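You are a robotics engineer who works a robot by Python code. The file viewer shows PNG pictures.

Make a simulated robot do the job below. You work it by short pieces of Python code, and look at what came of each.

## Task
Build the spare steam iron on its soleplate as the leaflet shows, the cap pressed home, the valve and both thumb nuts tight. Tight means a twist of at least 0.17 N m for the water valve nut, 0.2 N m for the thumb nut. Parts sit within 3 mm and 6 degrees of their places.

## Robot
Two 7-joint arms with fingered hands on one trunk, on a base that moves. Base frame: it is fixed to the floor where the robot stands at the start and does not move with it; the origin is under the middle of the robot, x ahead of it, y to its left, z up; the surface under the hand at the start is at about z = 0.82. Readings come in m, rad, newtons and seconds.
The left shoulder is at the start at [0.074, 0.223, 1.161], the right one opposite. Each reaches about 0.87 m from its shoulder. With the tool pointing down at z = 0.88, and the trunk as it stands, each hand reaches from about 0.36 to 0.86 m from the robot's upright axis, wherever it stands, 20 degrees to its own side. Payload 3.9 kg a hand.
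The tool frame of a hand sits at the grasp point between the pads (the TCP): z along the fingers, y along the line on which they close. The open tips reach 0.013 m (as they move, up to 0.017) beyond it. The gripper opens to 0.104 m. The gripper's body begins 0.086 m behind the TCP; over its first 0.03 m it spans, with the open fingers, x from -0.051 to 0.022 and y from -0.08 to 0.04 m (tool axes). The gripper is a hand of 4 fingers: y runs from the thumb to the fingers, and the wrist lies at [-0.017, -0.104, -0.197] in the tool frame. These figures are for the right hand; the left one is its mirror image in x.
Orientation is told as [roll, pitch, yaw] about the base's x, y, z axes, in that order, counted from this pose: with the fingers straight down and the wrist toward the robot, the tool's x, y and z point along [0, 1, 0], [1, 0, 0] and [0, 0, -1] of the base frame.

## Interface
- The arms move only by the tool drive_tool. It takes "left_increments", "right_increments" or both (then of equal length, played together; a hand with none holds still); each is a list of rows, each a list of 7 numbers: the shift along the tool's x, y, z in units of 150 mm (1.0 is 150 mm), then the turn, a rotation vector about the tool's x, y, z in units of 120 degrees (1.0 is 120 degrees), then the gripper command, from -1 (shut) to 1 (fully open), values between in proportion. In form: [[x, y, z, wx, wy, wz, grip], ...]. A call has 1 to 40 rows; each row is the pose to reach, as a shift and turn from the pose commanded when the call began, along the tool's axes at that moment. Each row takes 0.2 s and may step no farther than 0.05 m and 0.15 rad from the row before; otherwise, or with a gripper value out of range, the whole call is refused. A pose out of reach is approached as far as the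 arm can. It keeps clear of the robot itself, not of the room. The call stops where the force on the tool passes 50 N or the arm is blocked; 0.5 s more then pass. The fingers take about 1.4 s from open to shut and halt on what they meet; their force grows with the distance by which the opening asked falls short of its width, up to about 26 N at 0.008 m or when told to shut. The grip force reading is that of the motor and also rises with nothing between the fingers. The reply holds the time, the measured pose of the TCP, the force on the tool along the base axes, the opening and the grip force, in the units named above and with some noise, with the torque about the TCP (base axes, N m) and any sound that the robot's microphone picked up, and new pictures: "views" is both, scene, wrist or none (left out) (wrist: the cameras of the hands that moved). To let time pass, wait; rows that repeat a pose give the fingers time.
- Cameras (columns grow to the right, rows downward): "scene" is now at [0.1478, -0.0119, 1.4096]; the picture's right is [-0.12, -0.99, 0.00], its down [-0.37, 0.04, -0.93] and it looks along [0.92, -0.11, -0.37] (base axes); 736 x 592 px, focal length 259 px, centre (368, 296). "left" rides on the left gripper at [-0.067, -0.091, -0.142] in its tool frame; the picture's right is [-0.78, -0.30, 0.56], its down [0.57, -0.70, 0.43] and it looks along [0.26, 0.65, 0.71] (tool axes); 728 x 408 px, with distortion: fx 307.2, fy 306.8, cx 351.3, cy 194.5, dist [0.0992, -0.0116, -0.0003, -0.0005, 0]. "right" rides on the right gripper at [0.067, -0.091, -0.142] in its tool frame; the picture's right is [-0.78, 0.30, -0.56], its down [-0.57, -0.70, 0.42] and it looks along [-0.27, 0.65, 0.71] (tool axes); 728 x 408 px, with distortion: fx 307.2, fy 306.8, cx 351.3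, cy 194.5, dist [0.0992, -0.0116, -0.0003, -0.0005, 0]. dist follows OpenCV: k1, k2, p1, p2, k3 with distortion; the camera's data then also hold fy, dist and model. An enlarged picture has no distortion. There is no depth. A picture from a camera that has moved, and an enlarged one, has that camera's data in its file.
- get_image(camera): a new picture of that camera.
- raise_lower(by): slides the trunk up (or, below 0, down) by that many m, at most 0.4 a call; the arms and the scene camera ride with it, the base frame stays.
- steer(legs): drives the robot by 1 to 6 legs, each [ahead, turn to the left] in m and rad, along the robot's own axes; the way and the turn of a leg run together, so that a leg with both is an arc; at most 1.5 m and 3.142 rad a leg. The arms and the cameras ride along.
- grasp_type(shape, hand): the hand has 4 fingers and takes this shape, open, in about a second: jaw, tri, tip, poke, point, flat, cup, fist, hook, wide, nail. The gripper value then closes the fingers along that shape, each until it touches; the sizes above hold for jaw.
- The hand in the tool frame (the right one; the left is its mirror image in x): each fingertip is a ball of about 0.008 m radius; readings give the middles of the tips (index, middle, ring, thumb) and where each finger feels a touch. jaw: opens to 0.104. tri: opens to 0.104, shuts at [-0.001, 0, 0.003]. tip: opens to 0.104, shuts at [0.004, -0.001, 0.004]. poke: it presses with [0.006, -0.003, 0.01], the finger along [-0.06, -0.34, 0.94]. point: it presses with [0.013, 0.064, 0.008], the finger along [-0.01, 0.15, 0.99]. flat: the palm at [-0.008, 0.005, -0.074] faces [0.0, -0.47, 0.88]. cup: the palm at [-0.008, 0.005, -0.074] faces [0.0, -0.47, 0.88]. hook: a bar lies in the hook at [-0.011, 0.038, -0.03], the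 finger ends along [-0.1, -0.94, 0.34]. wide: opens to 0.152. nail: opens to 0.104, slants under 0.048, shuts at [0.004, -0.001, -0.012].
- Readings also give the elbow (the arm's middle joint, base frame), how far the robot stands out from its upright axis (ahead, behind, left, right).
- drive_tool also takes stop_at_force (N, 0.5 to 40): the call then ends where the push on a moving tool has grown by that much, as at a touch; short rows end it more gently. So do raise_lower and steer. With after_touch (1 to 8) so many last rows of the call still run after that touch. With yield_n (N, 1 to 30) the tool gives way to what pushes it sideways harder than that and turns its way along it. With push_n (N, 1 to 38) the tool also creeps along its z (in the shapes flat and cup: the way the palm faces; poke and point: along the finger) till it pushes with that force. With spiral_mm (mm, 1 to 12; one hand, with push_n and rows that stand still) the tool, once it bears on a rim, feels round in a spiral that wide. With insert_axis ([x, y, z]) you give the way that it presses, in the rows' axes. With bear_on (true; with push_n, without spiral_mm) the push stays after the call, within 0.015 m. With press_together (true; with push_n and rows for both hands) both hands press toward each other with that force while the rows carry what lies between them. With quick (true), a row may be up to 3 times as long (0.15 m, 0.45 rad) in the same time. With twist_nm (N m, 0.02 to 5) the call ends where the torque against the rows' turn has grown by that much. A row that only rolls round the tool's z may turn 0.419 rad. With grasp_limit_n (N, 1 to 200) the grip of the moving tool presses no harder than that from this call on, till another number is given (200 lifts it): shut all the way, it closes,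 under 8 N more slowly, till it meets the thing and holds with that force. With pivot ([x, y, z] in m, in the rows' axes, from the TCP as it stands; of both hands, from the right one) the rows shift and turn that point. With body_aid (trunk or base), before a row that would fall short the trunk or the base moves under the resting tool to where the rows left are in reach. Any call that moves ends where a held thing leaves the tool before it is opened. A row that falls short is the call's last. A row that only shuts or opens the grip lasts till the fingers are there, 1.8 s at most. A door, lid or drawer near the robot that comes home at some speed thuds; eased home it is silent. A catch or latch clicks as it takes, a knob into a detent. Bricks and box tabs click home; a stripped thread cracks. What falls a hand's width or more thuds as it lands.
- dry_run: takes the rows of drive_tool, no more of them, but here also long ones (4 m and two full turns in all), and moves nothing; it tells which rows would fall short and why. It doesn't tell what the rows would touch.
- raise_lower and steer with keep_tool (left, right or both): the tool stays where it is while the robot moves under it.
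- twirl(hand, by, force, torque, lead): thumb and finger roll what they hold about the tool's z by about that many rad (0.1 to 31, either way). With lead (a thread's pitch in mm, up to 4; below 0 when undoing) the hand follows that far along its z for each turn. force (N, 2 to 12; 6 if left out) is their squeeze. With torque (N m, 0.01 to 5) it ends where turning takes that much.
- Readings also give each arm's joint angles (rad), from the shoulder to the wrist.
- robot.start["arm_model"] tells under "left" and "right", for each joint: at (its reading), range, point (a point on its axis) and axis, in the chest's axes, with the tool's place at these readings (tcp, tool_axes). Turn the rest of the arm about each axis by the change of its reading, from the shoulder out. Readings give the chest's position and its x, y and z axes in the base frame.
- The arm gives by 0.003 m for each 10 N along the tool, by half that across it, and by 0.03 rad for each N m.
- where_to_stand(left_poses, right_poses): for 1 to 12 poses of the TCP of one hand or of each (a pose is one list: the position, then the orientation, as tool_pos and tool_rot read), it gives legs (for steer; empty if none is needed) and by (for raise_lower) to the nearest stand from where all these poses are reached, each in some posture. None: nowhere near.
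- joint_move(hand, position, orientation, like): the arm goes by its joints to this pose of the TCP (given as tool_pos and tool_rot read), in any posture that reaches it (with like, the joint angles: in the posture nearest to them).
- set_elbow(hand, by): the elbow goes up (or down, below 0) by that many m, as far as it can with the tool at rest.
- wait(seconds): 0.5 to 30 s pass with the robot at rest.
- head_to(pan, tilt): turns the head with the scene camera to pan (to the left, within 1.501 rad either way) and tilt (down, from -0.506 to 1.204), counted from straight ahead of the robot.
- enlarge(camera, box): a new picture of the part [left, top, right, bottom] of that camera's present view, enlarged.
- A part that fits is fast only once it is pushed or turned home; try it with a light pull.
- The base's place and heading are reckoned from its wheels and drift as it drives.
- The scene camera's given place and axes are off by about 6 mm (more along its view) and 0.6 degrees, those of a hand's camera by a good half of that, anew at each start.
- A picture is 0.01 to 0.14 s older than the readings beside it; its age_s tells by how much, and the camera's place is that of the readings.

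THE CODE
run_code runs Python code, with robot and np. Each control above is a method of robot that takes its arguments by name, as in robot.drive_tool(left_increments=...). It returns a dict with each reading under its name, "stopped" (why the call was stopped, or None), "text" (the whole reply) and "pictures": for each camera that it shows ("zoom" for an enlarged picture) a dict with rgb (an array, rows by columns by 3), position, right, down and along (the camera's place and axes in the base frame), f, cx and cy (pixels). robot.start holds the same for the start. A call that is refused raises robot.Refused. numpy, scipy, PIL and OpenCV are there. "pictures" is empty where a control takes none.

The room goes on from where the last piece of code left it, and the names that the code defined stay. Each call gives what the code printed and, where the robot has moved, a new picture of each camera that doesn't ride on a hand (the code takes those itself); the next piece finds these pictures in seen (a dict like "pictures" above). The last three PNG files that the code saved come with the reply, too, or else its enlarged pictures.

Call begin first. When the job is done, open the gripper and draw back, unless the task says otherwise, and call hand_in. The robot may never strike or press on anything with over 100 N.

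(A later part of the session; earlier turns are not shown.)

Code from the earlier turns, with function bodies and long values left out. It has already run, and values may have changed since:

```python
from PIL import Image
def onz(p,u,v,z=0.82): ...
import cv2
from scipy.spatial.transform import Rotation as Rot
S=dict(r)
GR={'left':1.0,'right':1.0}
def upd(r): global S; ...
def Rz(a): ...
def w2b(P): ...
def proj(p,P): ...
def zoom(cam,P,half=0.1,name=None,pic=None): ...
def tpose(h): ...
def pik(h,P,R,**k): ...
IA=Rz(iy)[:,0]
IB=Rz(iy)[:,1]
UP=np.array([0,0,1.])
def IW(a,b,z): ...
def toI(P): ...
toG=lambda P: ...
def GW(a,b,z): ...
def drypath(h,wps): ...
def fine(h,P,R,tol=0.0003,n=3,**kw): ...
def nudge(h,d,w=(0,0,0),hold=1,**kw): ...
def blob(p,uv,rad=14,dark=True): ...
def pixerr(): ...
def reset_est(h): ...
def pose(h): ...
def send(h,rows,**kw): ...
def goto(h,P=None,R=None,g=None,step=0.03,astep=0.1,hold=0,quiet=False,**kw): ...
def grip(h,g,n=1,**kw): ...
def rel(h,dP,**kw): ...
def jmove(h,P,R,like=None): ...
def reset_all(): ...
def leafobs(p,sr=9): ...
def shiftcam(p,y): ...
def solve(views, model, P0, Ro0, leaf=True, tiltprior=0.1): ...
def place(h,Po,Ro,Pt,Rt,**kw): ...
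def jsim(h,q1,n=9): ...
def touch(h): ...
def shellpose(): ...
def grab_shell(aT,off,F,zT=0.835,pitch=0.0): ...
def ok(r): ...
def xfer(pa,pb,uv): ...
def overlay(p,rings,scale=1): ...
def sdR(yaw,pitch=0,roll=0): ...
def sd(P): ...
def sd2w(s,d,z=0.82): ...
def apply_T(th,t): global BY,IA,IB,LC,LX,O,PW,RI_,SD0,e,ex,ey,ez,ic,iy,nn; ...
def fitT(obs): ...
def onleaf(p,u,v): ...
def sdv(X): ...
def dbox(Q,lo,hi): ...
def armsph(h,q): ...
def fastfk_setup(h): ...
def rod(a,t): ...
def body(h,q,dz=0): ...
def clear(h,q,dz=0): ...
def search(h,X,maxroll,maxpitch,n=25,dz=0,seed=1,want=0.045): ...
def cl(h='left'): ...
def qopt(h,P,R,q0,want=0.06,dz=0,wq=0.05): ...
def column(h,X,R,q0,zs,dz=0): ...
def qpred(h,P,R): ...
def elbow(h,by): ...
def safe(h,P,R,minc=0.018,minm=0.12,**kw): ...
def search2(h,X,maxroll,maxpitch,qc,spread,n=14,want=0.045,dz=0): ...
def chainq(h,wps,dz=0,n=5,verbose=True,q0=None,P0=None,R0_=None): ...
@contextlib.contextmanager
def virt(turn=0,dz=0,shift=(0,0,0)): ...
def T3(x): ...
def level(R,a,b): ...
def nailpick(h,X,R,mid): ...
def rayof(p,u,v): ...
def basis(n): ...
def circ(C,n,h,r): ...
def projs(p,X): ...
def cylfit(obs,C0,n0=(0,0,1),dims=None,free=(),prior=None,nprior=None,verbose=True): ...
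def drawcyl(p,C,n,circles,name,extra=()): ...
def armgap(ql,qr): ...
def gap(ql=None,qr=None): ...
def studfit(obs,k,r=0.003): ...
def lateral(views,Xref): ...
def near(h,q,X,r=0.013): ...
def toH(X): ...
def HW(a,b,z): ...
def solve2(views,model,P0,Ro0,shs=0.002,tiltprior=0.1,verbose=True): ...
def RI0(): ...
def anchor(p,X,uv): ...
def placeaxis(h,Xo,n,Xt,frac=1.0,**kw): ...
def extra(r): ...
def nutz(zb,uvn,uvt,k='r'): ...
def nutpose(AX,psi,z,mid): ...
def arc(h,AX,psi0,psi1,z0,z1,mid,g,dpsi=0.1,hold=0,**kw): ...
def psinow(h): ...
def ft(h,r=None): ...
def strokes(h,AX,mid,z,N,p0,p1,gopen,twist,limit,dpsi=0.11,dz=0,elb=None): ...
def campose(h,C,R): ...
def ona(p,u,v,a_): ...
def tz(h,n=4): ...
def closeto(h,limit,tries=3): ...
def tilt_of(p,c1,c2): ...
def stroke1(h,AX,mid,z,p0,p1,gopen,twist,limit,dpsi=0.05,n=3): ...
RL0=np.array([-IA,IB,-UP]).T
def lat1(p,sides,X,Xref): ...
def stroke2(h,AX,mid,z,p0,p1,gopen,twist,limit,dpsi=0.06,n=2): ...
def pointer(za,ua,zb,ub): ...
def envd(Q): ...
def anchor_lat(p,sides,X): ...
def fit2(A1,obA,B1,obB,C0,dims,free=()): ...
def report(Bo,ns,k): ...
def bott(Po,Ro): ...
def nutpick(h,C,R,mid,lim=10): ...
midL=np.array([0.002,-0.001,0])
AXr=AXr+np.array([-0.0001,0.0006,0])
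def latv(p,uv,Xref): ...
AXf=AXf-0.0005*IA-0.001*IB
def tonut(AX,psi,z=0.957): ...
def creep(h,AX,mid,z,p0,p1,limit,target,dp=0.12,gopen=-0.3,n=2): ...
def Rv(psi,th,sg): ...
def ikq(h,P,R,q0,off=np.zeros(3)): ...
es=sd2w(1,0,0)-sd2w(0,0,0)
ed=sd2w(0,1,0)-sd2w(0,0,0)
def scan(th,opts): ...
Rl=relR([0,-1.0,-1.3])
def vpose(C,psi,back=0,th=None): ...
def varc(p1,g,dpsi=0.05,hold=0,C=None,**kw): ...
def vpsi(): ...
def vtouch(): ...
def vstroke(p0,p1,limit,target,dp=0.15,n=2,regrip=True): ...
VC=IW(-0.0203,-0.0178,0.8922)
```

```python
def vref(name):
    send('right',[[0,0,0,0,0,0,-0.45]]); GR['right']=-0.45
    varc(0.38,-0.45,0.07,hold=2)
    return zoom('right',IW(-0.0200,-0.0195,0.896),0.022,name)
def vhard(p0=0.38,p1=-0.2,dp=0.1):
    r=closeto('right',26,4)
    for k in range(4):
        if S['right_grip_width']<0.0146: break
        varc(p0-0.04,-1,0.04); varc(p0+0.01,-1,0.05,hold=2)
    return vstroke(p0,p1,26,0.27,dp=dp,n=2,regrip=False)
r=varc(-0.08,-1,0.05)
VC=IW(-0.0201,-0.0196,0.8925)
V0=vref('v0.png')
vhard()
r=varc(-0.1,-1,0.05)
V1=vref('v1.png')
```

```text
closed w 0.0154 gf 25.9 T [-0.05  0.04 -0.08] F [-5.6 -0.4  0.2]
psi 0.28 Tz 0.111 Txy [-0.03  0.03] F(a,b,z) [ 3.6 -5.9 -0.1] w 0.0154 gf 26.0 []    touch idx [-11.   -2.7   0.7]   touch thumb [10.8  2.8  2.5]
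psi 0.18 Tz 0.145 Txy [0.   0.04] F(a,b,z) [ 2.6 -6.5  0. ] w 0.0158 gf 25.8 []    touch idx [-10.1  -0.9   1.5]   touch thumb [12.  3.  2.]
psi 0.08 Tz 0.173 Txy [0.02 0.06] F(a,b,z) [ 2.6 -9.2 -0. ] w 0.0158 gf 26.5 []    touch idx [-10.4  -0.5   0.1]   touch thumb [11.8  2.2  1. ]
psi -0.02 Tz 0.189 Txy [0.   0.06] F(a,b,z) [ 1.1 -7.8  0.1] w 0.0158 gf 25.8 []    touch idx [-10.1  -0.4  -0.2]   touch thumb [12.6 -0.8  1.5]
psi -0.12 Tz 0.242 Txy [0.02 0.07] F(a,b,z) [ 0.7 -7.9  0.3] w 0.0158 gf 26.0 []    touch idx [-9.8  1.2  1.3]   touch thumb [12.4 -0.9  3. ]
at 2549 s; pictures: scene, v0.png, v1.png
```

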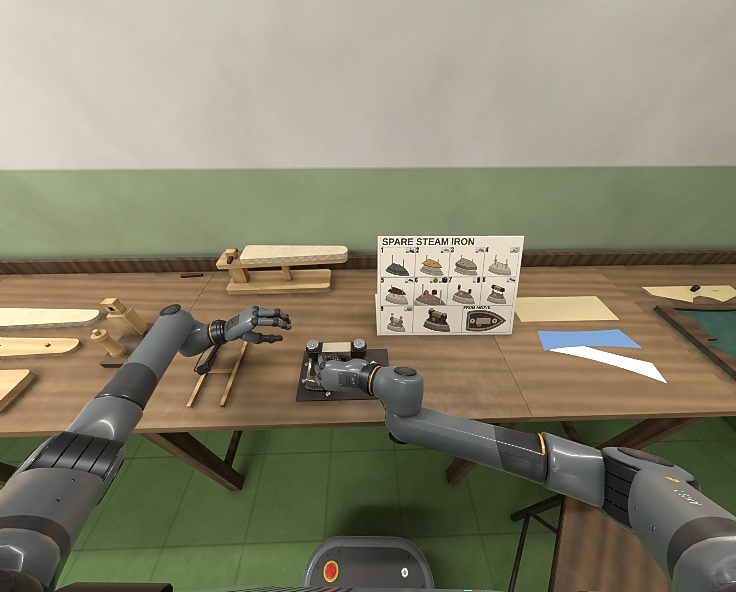

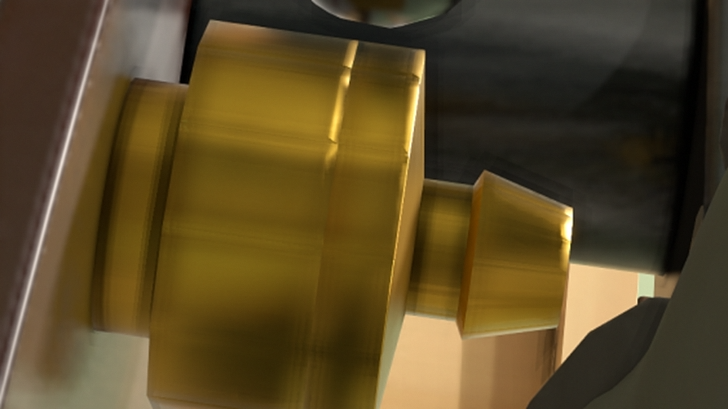

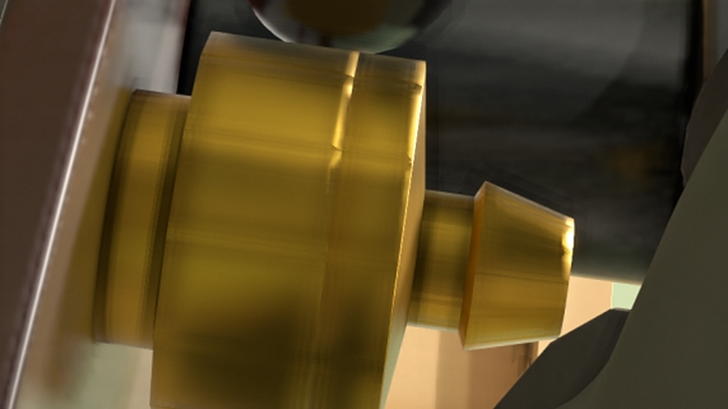

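```python
send('right',[[0,0,0,0,0,0,-0.40]]); GR['right']=-0.40
r=varc(0.2,-0.40,0.05,stop_at_force=3); extra(r)
P,R=vpose(VC,0.2,0.03); r=goto('right',P,R,step=0.004,stop_at_force=3); extra(r)
B1=zoom('right',IW(0,0,0.89),0.06,'b.png')
P,R=vpose(VC,0.2,0.075); r=goto('right',P,R,step=0.008,stop_at_force=3); extra(r)
A1=zoom('left',IW(-0.02,0,0.90),0.09,'a.png'); B2=zoom('right',IW(0.009,0.011,0.888),0.04,'b2.png')
```

```text
right t 2552.9 pos [1.4563 0.9235 0.9119] rot [-1.02  -0.182  1.021] F [-0.7, -0.1, -0.2] T [0.01, -0.02, -0.02] w 0.0316 gf 0.1 stop 

right t 2555.1 pos [1.4222 0.9404 0.9362] rot [-1.02  -0.182  1.021] F [0.0, 0.1, -0.2] T [-0.01, 0.01, 0.0] w 0.0316 gf 0.1 stop 

at 2555 s; pictures: scene, b.png, a.png, b2.png
```

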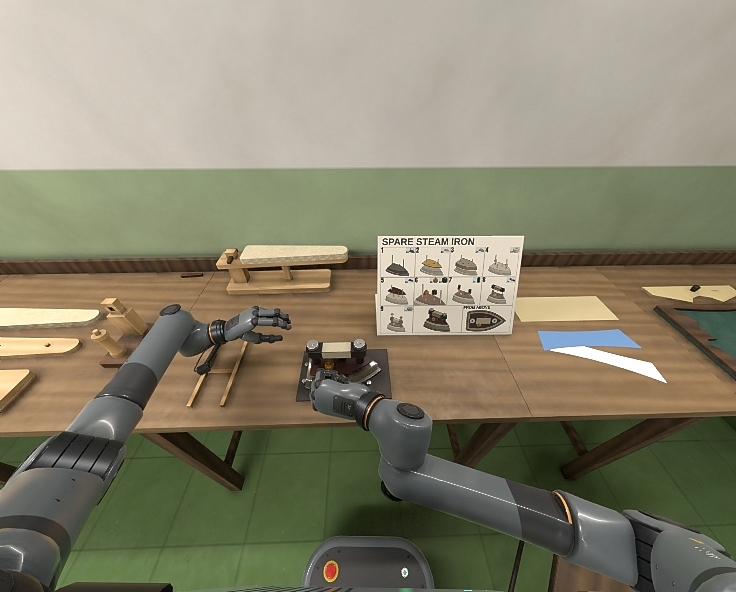

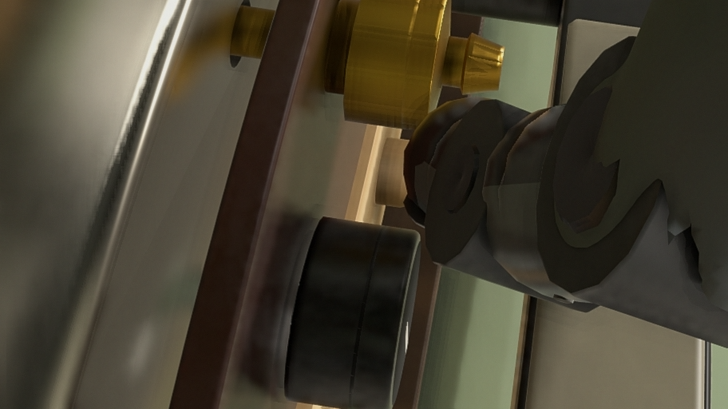

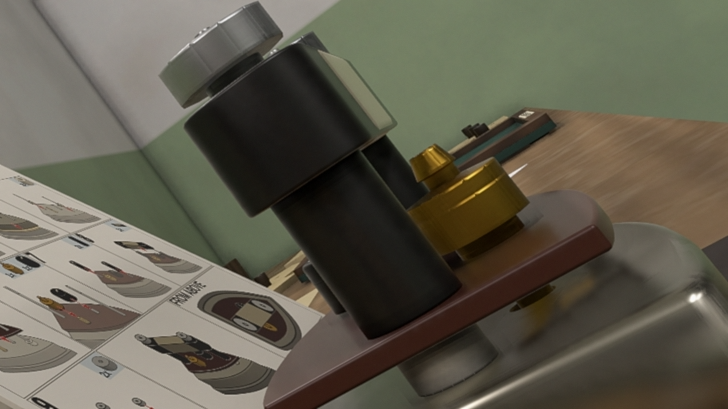

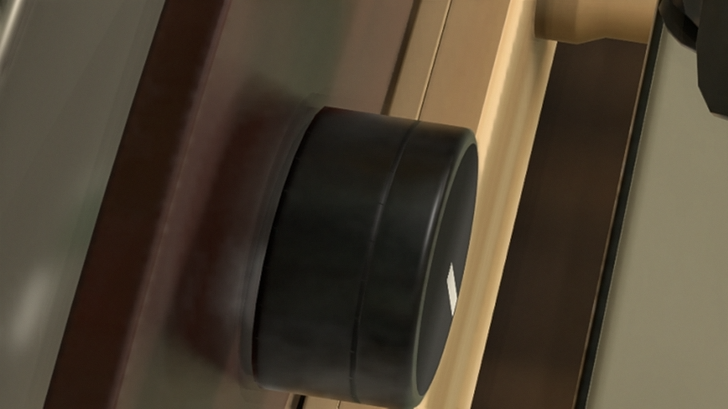

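```python
CC=IW(0.009,0.011,0.897)
drawcyl(B2,CC,UP,[(0,0.013),(-0.016,0.013),(-0.015,0.013)],'b2.png')
B3=zoom('right',IW(-0.01,0,0.893),0.075,'b3.png')
im=np.ascontiguousarray(B3['rgb']).copy()
for C_,h_,r_ in ((CC,0,0.013),(CC,-0.016,0.013),(IW(-0.0199,-0.0190,0.898),0,0.0115),(IW(-0.05615,0,0.881),0,0.011),(IW(-0.05615,0,0.917),0,0.011)):
    for u,v in projs(B3,circ(C_,UP,h_,r_))[::15]: cv2.circle(im,(int(round(u)),int(round(v))),1,(255,0,0),-1)
Image.fromarray(im).save('b3.png')
print(toI(np.array(B3['position'])))
```

```text
[ 0.09493988 -0.22422329  0.93564158]
at 2555 s; pictures: b2.png, b3.png
```

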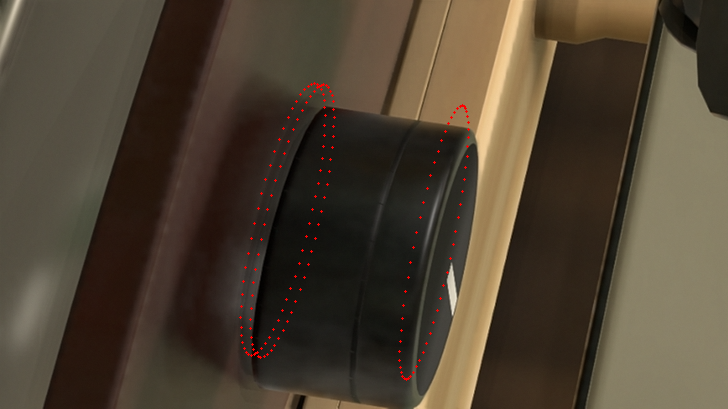

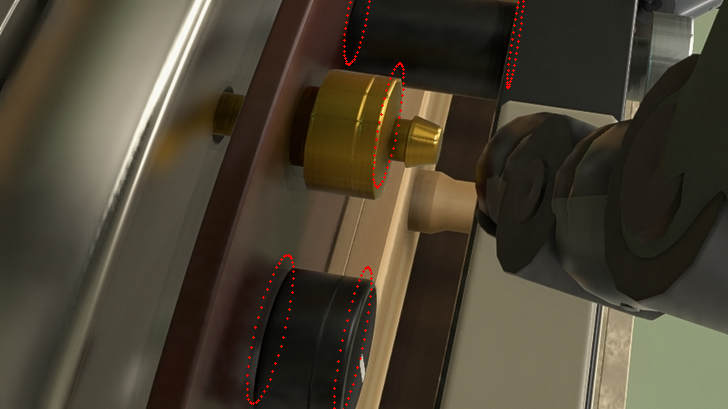

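```python
P,R=vpose(VC,0.2,0.11); ok(goto('right',P+[0,0,-0.005],R,step=0.008,stop_at_force=4))
chainq('left',[(sd2w(1.80,0.16,1.0),Rl),(sd2w(1.72,0.12,1.02),Rz(-1.0)@RL0),nutpose(AXr,-0.5,0.99,midL)])
print(gap())
```

```text
right t 2556.8 pos [1.3936 0.9528 0.9484] rot [-1.02  -0.182  1.021] F [0.2, -0.1, 0.4] T [0.01, 0.01, 0.03] w 0.0316 gf 0.0 stop 
[1.8  0.16 1.  ] [ 0.33  0.86 -0.07  1.27  2.49 -1.38 -1.52] mg 0.38 (0.093, 'iron', 'index') [(0.133, 'iron', 'index'), (0.164, 'table', 'thumb'), (0.278, 'board', 'palm')]
[1.72 0.12 1.02] [ 0.6   1.3  -0.61  2.14  1.46 -1.   -0.08] mg 0.37 (0.074, 'iron', 'index') [(0.074, 'iron', 'index'), (0.231, 'table', 'index'), (0.236, 'leaf', 'index')]
[1.676 0.1   0.99 ] [ 0.51  1.15 -0.74  2.31  0.76 -1.14  0.74] mg 0.20 (0.045, 'iron', 'index') [(0.045, 'iron', 'index'), (0.201, 'table', 'index'), (0.208, 'leaf', 'index')]
(np.float64(0.209), 'index', 'index')
at 2557 s; pictures: scene
```

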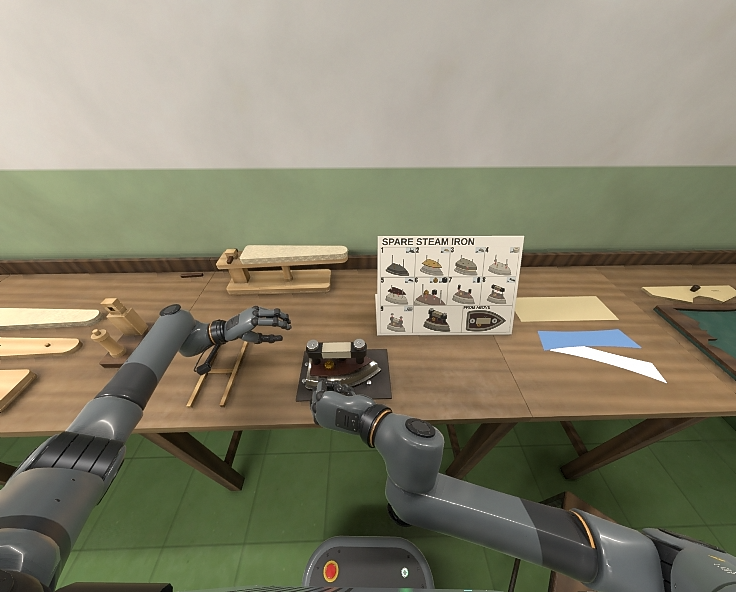

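```python
P,R=pose('right'); ok(safe('right',P-es*0.10+ed*0.015,R,stop_at_force=6))
ok(safe('left',sd2w(1.80,0.16,1.0),Rl,stop_at_force=6))
ok(safe('left',sd2w(1.72,0.12,1.02),Rz(-1.0)@RL0,stop_at_force=6))
P,R=nutpose(AXr,-0.6,0.995,midL); ok(safe('left',P,R,stop_at_force=5)); print(gap())
T0=zoom('left',np.r_[AXr[:2],0.955],0.025,'b.png'); drawcyl(T0,np.r_[AXr[:2],0.9545],UP,[(0,0.01335),(0.0035,0.002)],'b.png')
Z0=zoom('scene',IW(0,0,0.93),0.09,'s1.png')
```

```text
q [ 0.02  1.   -0.98  2.32 -0.41 -0.29 -0.1 ] elbow [ 1.085 -0.325  1.07 ] tcp [1.519 0.006 0.95 ] [(0.098, 'iron', 'thumb'), (0.142, 'table', 'thumb'), (0.272, 'leaf', 'thumb')]
   q [ 0.33  0.85 -0.07  1.26  2.47 -1.38 -1.53] elbow [ 1.971 -0.226  1.078] tcp [1.801 0.161 0.999] [(0.133, 'iron', 'index'), (0.163, 'table', 'thumb'), (0.276, 'board', 'palm')]
   q [ 0.7   1.36 -0.72  2.15  1.5  -0.94 -0.08] elbow [ 2.025 -0.207  1.222] tcp [1.719 0.12  1.02 ] [(0.074, 'iron', 'index'), (0.23, 'table', 'index'), (0.235, 'leaf', 'index')]
   q [ 0.62  1.26 -0.82  2.32  0.89 -1.02  0.68] elbow [ 2.016 -0.206  1.184] tcp [1.676 0.099 0.995] [(0.05, 'iron', 'index'), (0.207, 'table', 'index'), (0.21, 'leaf', 'index')]
(np.float64(0.15), 'thumb', 'index')
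at 2572 s; pictures: scene, b.png, s1.png
```

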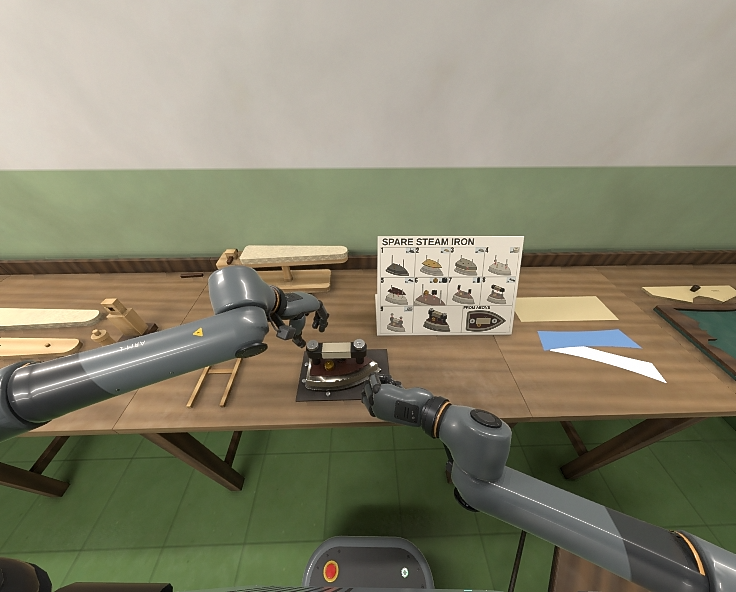

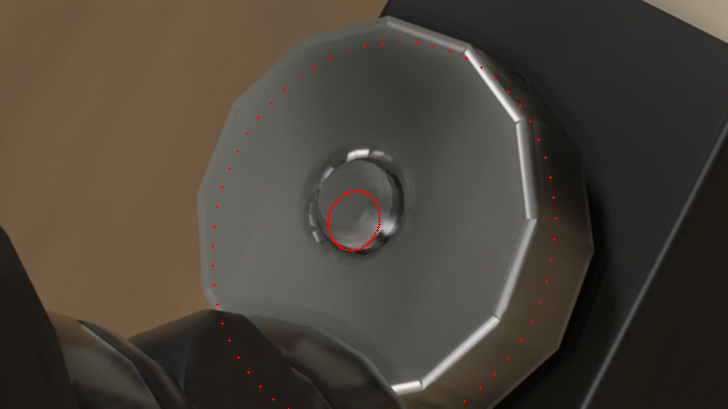

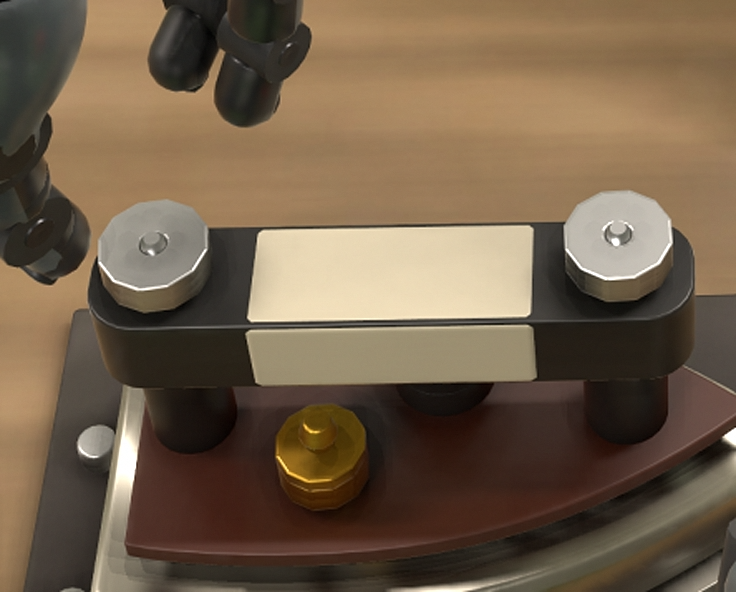

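```python
Xs=onz(T0,349,199,0.958); dX=Xs-AXr; dX[2]=0; print(dX@IA*1e3,dX@IB*1e3)
AXr2=AXr+0.7*dX
def nutang(p,AXc,corners,z=0.9545):
    a=[np.degrees(np.arctan2((onz(p,*c,z)-AXc)@IB,(onz(p,*c,z)-AXc)@IA))%30 for c in corners]; print('corner angles mod 30',np.round(a,1))
P,R=nutpose(AXr2,-0.3,0.958,midL); ok(goto('left',P,R,step=0.004,astep=0.05,stop_at_force=3))
creep('left',AXr2,midL,0.9567,-0.3,-1.2,22,0.26,dp=0.09)
r=arc('left',AXr2,psinow('left'),psinow('left')+0.12,0.9567,0.9567,midL,-1,dpsi=0.05)
send('left',[[0,0,0,0,0,0,-0.25]]); GR['left']=-0.25
ok(rel('left',[0,0,0.02],step=0.006,quiet=True))
P,R=nutpose(AXr,-0.6,0.995,midL); ok(goto('left',P,R,step=0.006,hold=2))
T1=zoom('left',np.r_[AXr[:2],0.955],0.025,'b.png'); Z1=zoom('scene',IW(0,0,0.93),0.09,'s1.png')
```

```text
1.0667483148854287 1.0691146300232615
left t 2574.6 pos [1.5147 0.9282 0.9586] rot [-0.004  0.001 -0.942] F [-0.4, 0.3, -0.8] T [0.01, -0.03, -0.02] w 0.0389 gf 0.0 stop 
psi -0.30 z 0.9571 Ftool [-0.6  1.  -0.1] Tz -0.07 w 0.0164 gf 21.4
psi -0.39 Tz -0.027 F [ 2.2 -1.3  0.4] w 0.0167 gf 21.7 [] 
psi -0.48 Tz 0.107 F [ 1.2 -1.4  0.1] w 0.0162 gf 21.8 [] 
psi -0.57 Tz 0.217 F [-1.8 -1.3 -0. ] w 0.0159 gf 22.1 [] 
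psi -0.66 Tz 0.240 F [-3.3 -0.2 -0. ] w 0.0158 gf 22.0 [] 
psi -0.75 Tz 0.207 F [-3.4 -0.1 -0. ] w 0.0159 gf 22.6 [] 
psi -0.84 Tz 0.240 F [-4.8 -1.4  0. ] w 0.0158 gf 22.7 [] 
psi -0.93 Tz 0.237 F [-4.4 -1.5  0.2] w 0.0163 gf 22.2 [] 
psi -1.02 Tz 0.263 F [-3.1 -0.4  0.2] w 0.0166 gf 22.4 [] 
[[-0.0047, 0.0093, 0.0031], [0.0101, 0.0108, 0.0028], None, [0.0011, -0.0136, 0.0018]]
left t 2601.4 pos [1.5153 0.9291 0.994 ] rot [ 0.001  0.    -1.243] F [-1.0, 0.3, -0.2] T [0.0, -0.01, -0.03] w 0.0398 gf 0.1 stop 
   > left_mean force: [0.07, -0.07, 0.2]
at 2601 s; pictures: scene, b.png, s1.png
```

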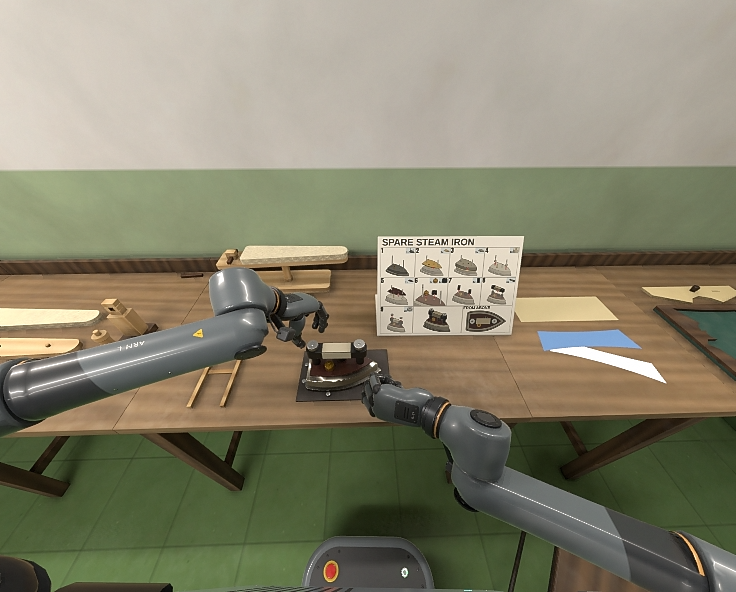

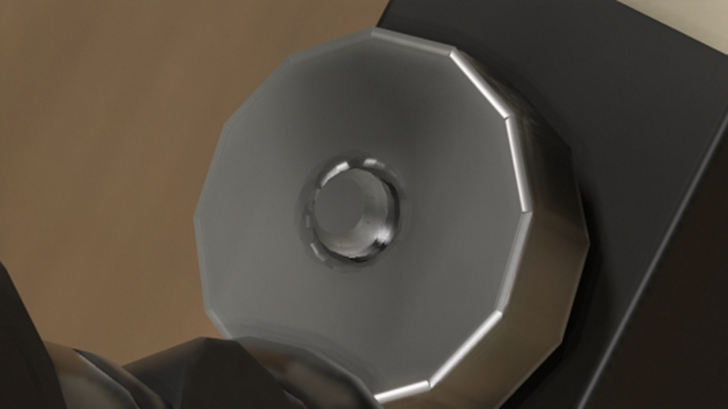

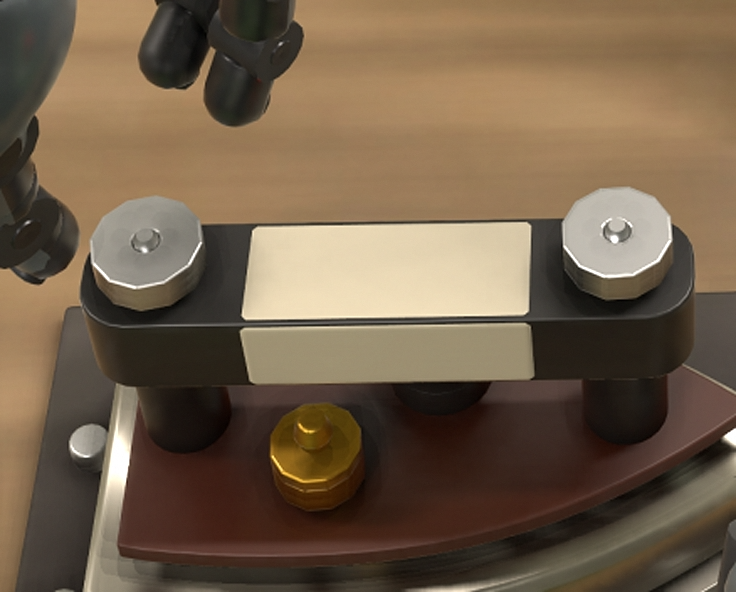

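```python
P,R=nutpose(AXf,-0.6,0.995,midL); ok(goto('left',P,R,step=0.012,hold=2,stop_at_force=5)); print(gap())
T0=zoom('left',np.r_[AXf[:2],0.955],0.025,'b0.png')
print(proj(T0,np.r_[AXf[:2],0.958]))
```

```text
left t 2606.5 pos [1.4472 0.8384 0.9956] rot [ 0.001  0.    -1.244] F [-0.4, 0.1, 0.1] T [0.04, -0.01, 0.02] w 0.0398 gf 0.1 stop 
   > left_mean force: [-0.04, -0.21, -0.28]
(np.float64(0.082), 'thumb', 'palm')
[349.26314967 223.22450393]
at 2607 s; pictures: scene, b0.png
```

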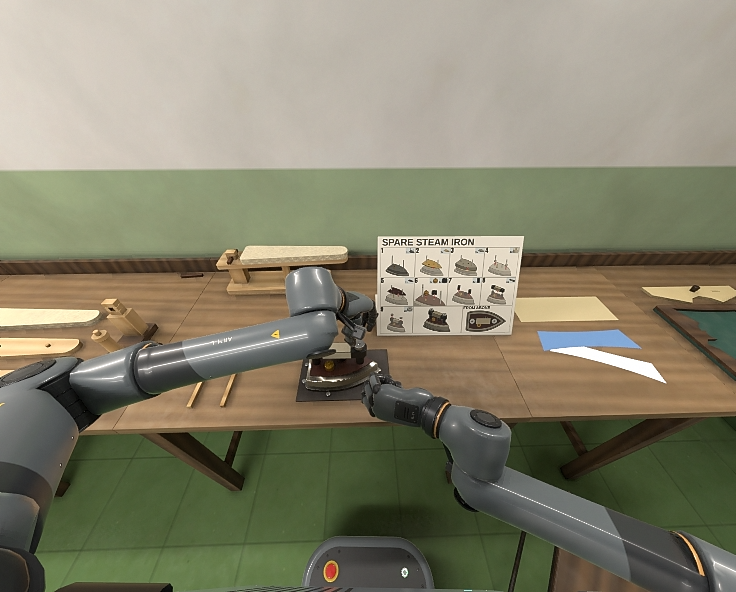

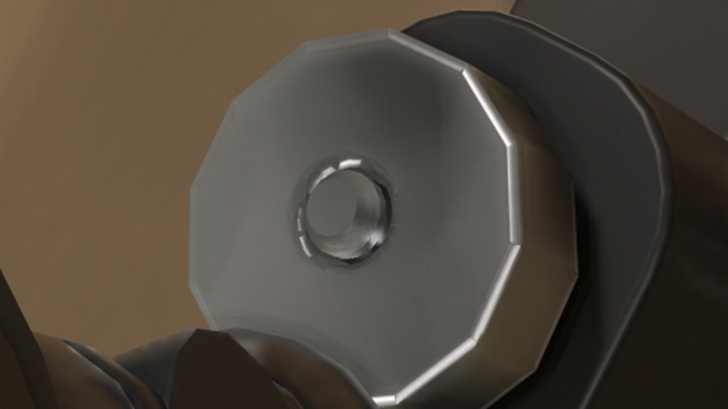

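```python
P,R=pose('right'); ok(safe('right',P-es*0.10+ed*0.01,R,stop_at_force=6)); print(gap())
Xs=onz(T0,332,210,0.958); dX=Xs-AXf; dX[2]=0; print(dX@IA*1e3,dX@IB*1e3)
AXf2=AXf+0.5*dX
P,R=nutpose(AXf2,-0.3,0.958,midL); ok(goto('left',P,R,step=0.004,astep=0.05,stop_at_force=3))
creep('left',AXf2,midL,0.9567,-0.3,-1.2,22,0.255,dp=0.09,n=3)
r=arc('left',AXf2,psinow('left'),psinow('left')+0.12,0.9567,0.9567,midL,-1,dpsi=0.05)
send('left',[[0,0,0,0,0,0,-0.25]]); GR['left']=-0.25
ok(rel('left',[0,0,0.02],step=0.006,quiet=True))
P,R=nutpose(AXf,-0.6,0.995,midL); ok(goto('left',P,R,step=0.006,hold=2))
T1=zoom('left',np.r_[AXf[:2],0.955],0.025,'b.png')
```

```text
q [-0.28  1.2  -0.61  2.3  -0.35  0.04 -0.06] elbow [ 1.054 -0.381  1.132] tcp [1.418 0.016 0.95 ] [(0.104, 'iron', 'index'), (0.142, 'table', 'thumb'), (0.263, 'leaf', 'thumb')]
(np.float64(0.139), 'thumb', 'index')
0.18029749363100006 1.7050202668900247
left t 2613.4 pos [1.4458 0.8402 0.9591] rot [-0.003 -0.004 -0.94 ] F [0.5, -0.2, 0.0] T [0.04, 0.01, -0.01] w 0.0398 gf 0.0 stop 
psi -0.30 z 0.9562 Ftool [-2.9  0.5  0. ] Tz 0.06 w 0.0120 gf 22.3
psi -0.39 Tz 0.185 F [-3.5 -0.5  0.1] w 0.0112 gf 21.4 [] 
psi -0.48 Tz 0.270 F [-4.  -1.5  0. ] w 0.0103 gf 21.5 [] 
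[[-0.0048, 0.0083, 0.0043], [0.0091, 0.0119, 0.0032], None, [0.0017, -0.0111, 0.0023]]
left t 2628.0 pos [1.4461 0.8396 0.9946] rot [ 0.005  0.001 -1.246] F [0.1, 0.0, 0.7] T [-0.02, 0.03, 0.0] w 0.0383 gf 0.0 stop 
   > left_mean force: [-0.34, -0.07, 0.06]
at 2628 s; pictures: scene, b.png
```

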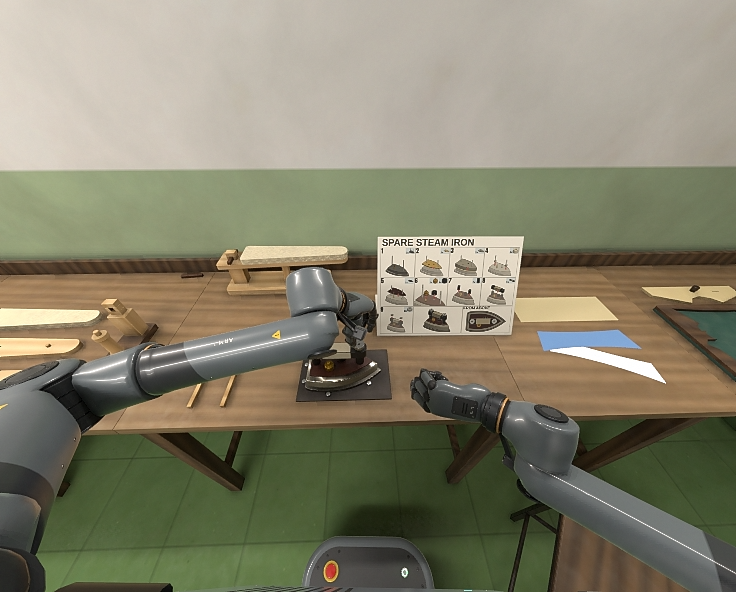

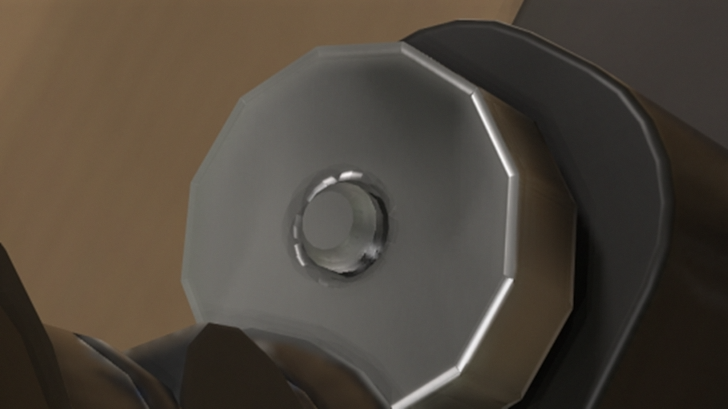

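```python
def plateau(AXn,p0,p1,target,dp=0.08,n=3,z=0.9567,pre=None):
    h='left'
    P,R=nutpose(AXn,p0,0.958,midL); ok(goto(h,P,R,step=0.004,astep=0.05,stop_at_force=3,quiet=True))
    r=arc(h,AXn,p0,p0-0.001,0.958,z,midL,GR[h],hold=1)
    r=closeto(h,22,4); print(ft(h,r)); p=p0; Ts=[]
    while p-dp>=p1-1e-6:
        r=arc(h,AXn,p,p-dp,z,z,midL,-1,dpsi=0.04,hold=1); p-=dp
        hd_=[l for l in r['text'].split('\n') if 'heard' in l]
        T1,F1=tz(h,n); Tm=(T1[2]*n+r[h+'_torque'][2])/(n+1)+np.cross(pose(h)[0]-AXn,F1)[2]; Ts.append(Tm)
        print('psi %.2f Tz %.3f F'%(p,Tm),F1.round(1),'w %.4f'%S[h+'_grip_width'],hd_,r['stopped'] or '')
        if (len(Ts)>2 and np.mean(Ts[-3:])>=target) or Tm>target+0.045 or hd_ or r['stopped']: break
    arc(h,AXn,p,p+0.12,z,z,midL,-1,dpsi=0.05)
    send(h,[[0,0,0,0,0,0,-0.25]]); GR[h]=-0.25
    ok(rel(h,[0,0,0.02],step=0.006,quiet=True))
plateau(AXf2-0.0005*np.array([1,0,0]),-0.3,-1.2,0.28)
P,R=nutpose(AXf,-0.6,0.995,midL); ok(goto('left',P,R,step=0.006,hold=2,quiet=True))
T1=zoom('left',np.r_[AXf[:2],0.955],0.025,'b.png')
P,R=nutpose(AXr,-0.6,0.995,midL); ok(goto('left',P,R,step=0.012,hold=2,stop_at_force=5,quiet=True))
plateau(AXr+0.3*(AXr2-AXr),-0.3,-1.25,0.285)
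P,R=nutpose(AXr,-0.6,0.995,midL); ok(goto('left',P,R,step=0.006,hold=2,quiet=True))
T2=zoom('left',np.r_[AXr[:2],0.955],0.025,'b2.png')
```

```text
psi -0.30 z 0.9566 Ftool [-1.   0.6  0.2] Tz 0.10 w 0.0163 gf 22.5
psi -0.38 Tz 0.122 F [-0.3 -0.5 -0. ] w 0.0165 [] 
psi -0.46 Tz 0.246 F [-2.2 -1.8  0.1] w 0.0166 [] 
psi -0.54 Tz 0.281 F [-2.6 -1.9  0.3] w 0.0171 [] 
psi -0.62 Tz 0.317 F [-3.1 -3.  -0.1] w 0.0170 [] 
psi -0.30 z 0.9563 Ftool [-1.1 -1.1 -0.2] Tz 0.03 w 0.0168 gf 15.3
psi -0.38 Tz 0.137 F [-3.3  0.1  0.1] w 0.0168 [] 
psi -0.46 Tz 0.269 F [-2.4  1.2  0. ] w 0.0162 [] 
psi -0.54 Tz 0.335 F [-4.   0.2 -0.2] w 0.0157 []
at 2674 s; pictures: scene, b.png, b2.png
```

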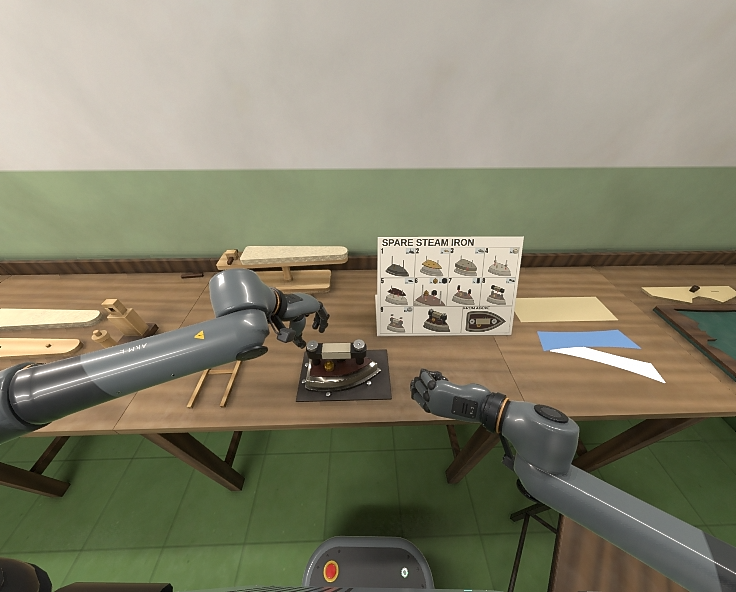

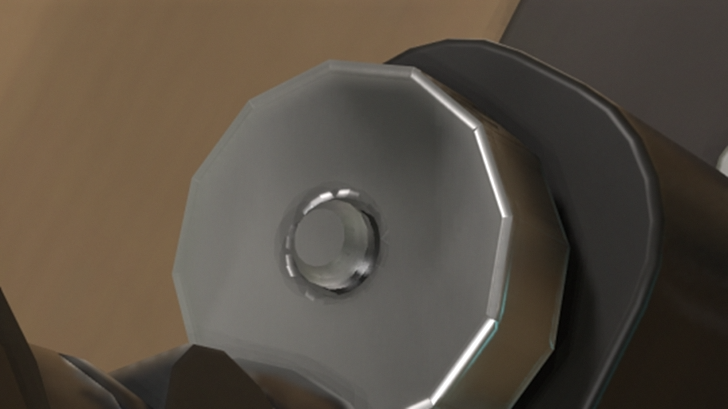

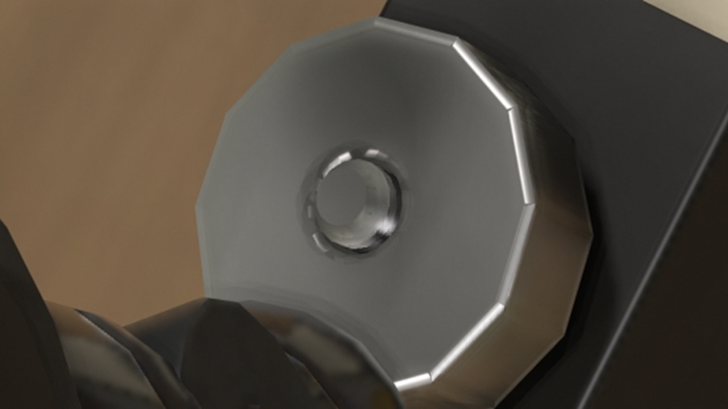

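```python
def Rpoke(phi,psi=-1.57):
    return Rot.from_rotvec(-IA*phi).as_matrix()@Rz(psi)@RL0
Rp=Rpoke(0.66); print((np.c_[IA,IB,UP].T@Rp).round(2))
ok(rel('left',[0,0,0.03],step=0.01,quiet=True))
upd(robot.grasp_type(shape='poke',hand='left')); GR['left']=1.0; reset_all()
print(S['left_fingertips'],S['left_grip_width'])
ball=np.array(S['left_fingertips'][0])
def ppose(X): return X-Rp@ball,Rp
XB=IW(0.0095,0.0225,0.905)
D_=Rp@np.array([0.06,-0.34,0.94]); print((np.c_[IA,IB,UP].T@D_).round(2))
chainq('left',[(IW(-0.02,0.05,1.03),Rz(-1.3)@RL0),ppose(XB+IB*0.05+UP*0.06),ppose(XB+IB*0.02+UP*0.015),ppose(XB)],n=8)
```

```text
[[-0.    1.    0.  ]
 [ 0.79  0.   -0.61]
 [-0.61 -0.   -0.79]]
[[-0.0072, -0.0022, 0.0034], [0.0106, -0.0031, -0.0407], [0.0307, -0.0065, -0.0507], [-0.0182, 0.0019, -0.0344]] 0.0
[-0.34 -0.53 -0.78]
[1.644 0.152 1.03 ] [ 0.89  1.05 -0.78  1.92  1.58 -1.12 -0.34] mg 0.60 (0.079, 'iron', 'index') [(0.09, 'iron', 'index'), (0.186, 'leaf', 'index'), (0.241, 'table', 'index')]
[1.613 0.183 0.963] [ 1.28  0.24 -0.56  0.36  1.64 -1.82 -0.97] mg 0.19 (0.068, 'iron', 'index') [(0.068, 'iron', 'index'), (0.084, 'leaf', 'palm'), (0.162, 'board', 'drum')]
[1.612 0.153 0.918] [ 1.33  0.12 -0.54  0.07  1.57 -1.78 -1.15] mg 0.03 (0.037, 'iron', 'index') [(0.037, 'iron', 'index'), (0.081, 'leaf', 'palm'), (0.13, 'table', 'thumb')]
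[1.611 0.133 0.903] [ 1.32  0.11 -1.28  0.03  2.3  -1.77 -1.19] mg 0.00 (0.022, 'iron', 'index') [(0.022, 'iron', 'index'), (0.082, 'leaf', 'palm'), (0.112, 'table', 'thumb')]
at 2677 s; pictures: scene
```

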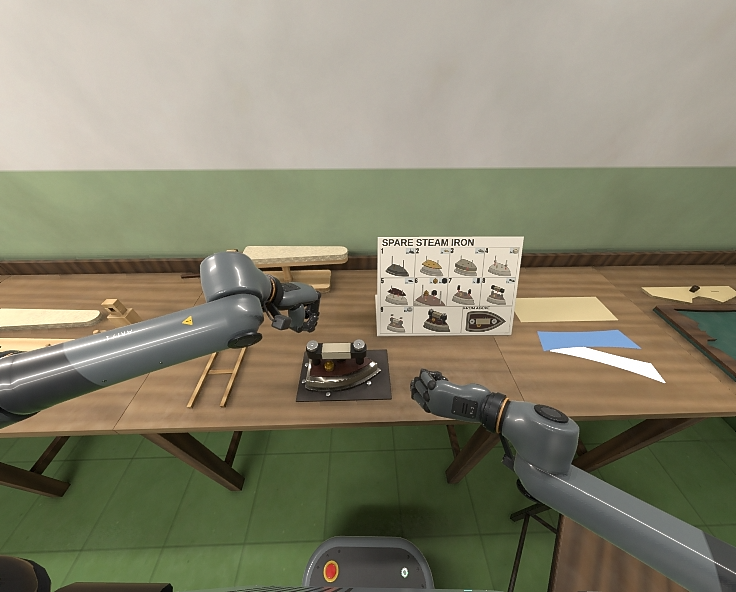

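```python
def boxd(Q,lo,hi): return np.linalg.norm(np.maximum(0,np.maximum(np.array(lo)-Q,Q-np.array(hi))),axis=1)
Dl=np.array([0.06,-0.34,0.94])
caps=[(ball,ball-Dl*0.014,0.0085),(ball-Dl*0.02,np.array([-0.010,0.026,-0.035]),0.0115),(np.array([-0.010,0.026,-0.035]),np.array([-0.012,0.03,-0.075]),0.013),
      (np.array([-0.018,0.002,-0.034]),np.array([-0.012,-0.04,-0.055]),0.012),(np.array([0.011,-0.003,-0.041]),np.array([0.011,0.03,-0.04]),0.013),(np.array([0.031,-0.006,-0.051]),np.array([0.033,0.028,-0.045]),0.013),
      (np.array([0,-0.04,-0.055]),np.array([0,-0.045,-0.10]),0.02),(np.array([-0.067,-0.091,-0.142]),np.array([-0.03,-0.09,-0.155]),0.025)]
HX=np.vstack([a_+np.outer(np.linspace(0,1,5),b_-a_) for a_,b_,r_ in caps]); HR=np.repeat([c_[2] for c_ in caps],5)
def hclear(P,R):
    W=P+HX@R.T; Q=np.array([toI(x) for x in W])
    d=np.minimum.reduce([boxd(Q,[-0.072,-0.015,0.917],[0.072,0.015,0.943]),boxd(Q,[-0.07,-0.0135,0.943],[-0.043,0.0135,0.958]),boxd(Q,[0.043,-0.0135,0.943],[0.07,0.0135,0.958]),boxd(Q,[-0.1,-0.065,0.8],[0.12,0.065,0.881])])-HR
    return d.min(),d.argmin()//5
def searchp():
    out=[]; q0=np.array(S['left_joint angles'])
    for psi in (-0.4,-0.7,-1.0,-1.3):
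        for phi in (0.2,0.35,0.5,0.65):
            for chi in (-0.3,0,0.3,0.6):
                R=Rot.from_rotvec(-IB*chi).as_matrix()@Rpoke(phi,psi); P=XB-R@ball
                c_,i_=hclear(P,R)
                if c_<0.002: continue
                q,er,m_=ikq('left',P,R,q0)
                if er<0.02: out.append((round(min(m_,0.4)+c_*40,2),psi,phi,chi,round(c_,4),i_,round(m_,2),q.round(2),clear('left',q)[1]))
    out.sort(key=lambda o:-o[0]); return out
for o_ in searchp()[:8]: print(o_)
```

```text
(np.float64(0.63), -0.4, 0.65, 0, np.float64(0.0057), np.int64(0), np.float64(0.59), array([ 0.9 ,  0.72, -0.96,  1.59,  1.31, -1.41,  0.64]), (0.09, 'table', 'index'))
(np.float64(0.63), -0.7, 0.65, -0.3, np.float64(0.0057), np.int64(0), np.float64(0.46), array([ 1.  ,  0.61, -1.02,  1.45,  1.31, -1.55,  0.43]), (0.085, 'table', 'index'))
(np.float64(0.62), -0.4, 0.5, -0.3, np.float64(0.0055), np.int64(0), np.float64(0.45), array([ 0.99,  0.67, -1.11,  1.66,  1.05, -1.56,  0.81]), (0.091, 'table', 'index'))
(np.float64(0.62), -0.7, 0.5, -0.3, np.float64(0.0054), np.int64(0), np.float64(0.55), array([ 0.97,  0.68, -1.06,  1.61,  1.2 , -1.46,  0.48]), (0.091, 'table', 'index'))
(np.float64(0.62), -0.7, 0.65, 0, np.float64(0.0056), np.int64(0), np.float64(0.62), array([ 0.87,  0.69, -0.89,  1.5 ,  1.45, -1.38,  0.27]), (0.094, 'table', 'index'))
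(np.float64(0.62), -0.7, 0.65, 0.3, np.float64(0.0055), np.int64(0), np.float64(0.71), array([ 0.73,  0.69, -0.71,  1.46,  1.61, -1.29,  0.04]), (0.103, 'table', 'index'))
(np.float64(0.62), -1.0, 0.65, -0.3, np.float64(0.0056), np.int64(0), np.float64(0.46), array([ 0.98,  0.57, -0.94,  1.33,  1.43, -1.55,  0.08]), (0.089, 'table', 'index'))
(np.float64(0.61), -0.4, 0.5, 0, np.float64(0.0053), np.int64(0), np.float64(0.69), array([ 0.86,  0.79, -0.99,  1.74,  1.17, -1.31,  0.71]), (0.097, 'table', 'index'))
at 2677 s; pictures: none, as the robot has not moved
```

```python
Rp=Rpoke(0.62,-0.7)
XB=IW(0.0098,0.0225,0.905)
out_=(IB*0.75+UP*0.66)
for t_ in (0.0,0.01,0.02,0.04,0.08): print(hclear(*ppose(XB+out_*t_+UP*0.003)))
ok(safe('left',IW(-0.02,0.06,1.03),Rz(-0.7)@RL0,stop_at_force=6))
P,R=ppose(XB+IB*0.055+UP*0.07); ok(safe('left',P,R,stop_at_force=5))
P,R=vpose(VC,0.2,0.105); ok(safe('right',P-es*0.03-UP*0.008,R,stop_at_force=5)); print(gap())
P,R=ppose(XB+IB*0.018+UP*0.018); r=goto('left',P,R,step=0.005,stop_at_force=2.5); extra(r)
B2=zoom('right',IW(0.009,0.015,0.90),0.05,'b2.png'); A1=zoom('left',IW(0.009,0.02,0.90),0.06,'a.png')
```

```text
(np.float64(0.00321537451385997), np.int64(0))
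(np.float64(0.006690786681406574), np.int64(0))
(np.float64(0.014000000000000005), np.int64(0))
(np.float64(0.029000000000000033), np.int64(0))
(np.float64(0.061307521084765566), np.int64(0))
   q [ 0.85  1.08 -0.85  2.07  1.07 -1.09  0.48] elbow [ 1.979 -0.146  1.186] tcp [1.645 0.162 1.03 ] [(0.092, 'iron', 'thumb'), (0.163, 'leaf', 'index'), (0.241, 'table', 'index')]
   q [ 1.1   0.67 -0.93  1.3   1.58 -1.43  0.2 ] elbow [ 1.873 -0.064  1.18 ] tcp [1.619 0.188 0.974] [(0.077, 'iron', 'thumb'), (0.091, 'leaf', 'index'), (0.165, 'table', 'index')]
   q [ 0.12  0.76 -1.14  2.24 -0.46 -0.46 -0.16] elbow [ 1.139 -0.299  1.025] tcp [ 1.59  -0.004  0.944] [(0.093, 'iron', 'thumb'), (0.277, 'leaf', 'thumb'), (0.42, 'gus1', 'thumb')]
(np.float64(0.194), 'thumb', 'palm')
left t 2693.8 pos [1.5167 0.8519 0.9229] rot [-0.432  0.464 -1.444] F [0.3, 0.2, -0.7] T [0.03, 0.01, 0.07] w 0.0 gf 0.1 stop
at 2694 s; pictures: scene, b2.png, a.png
```

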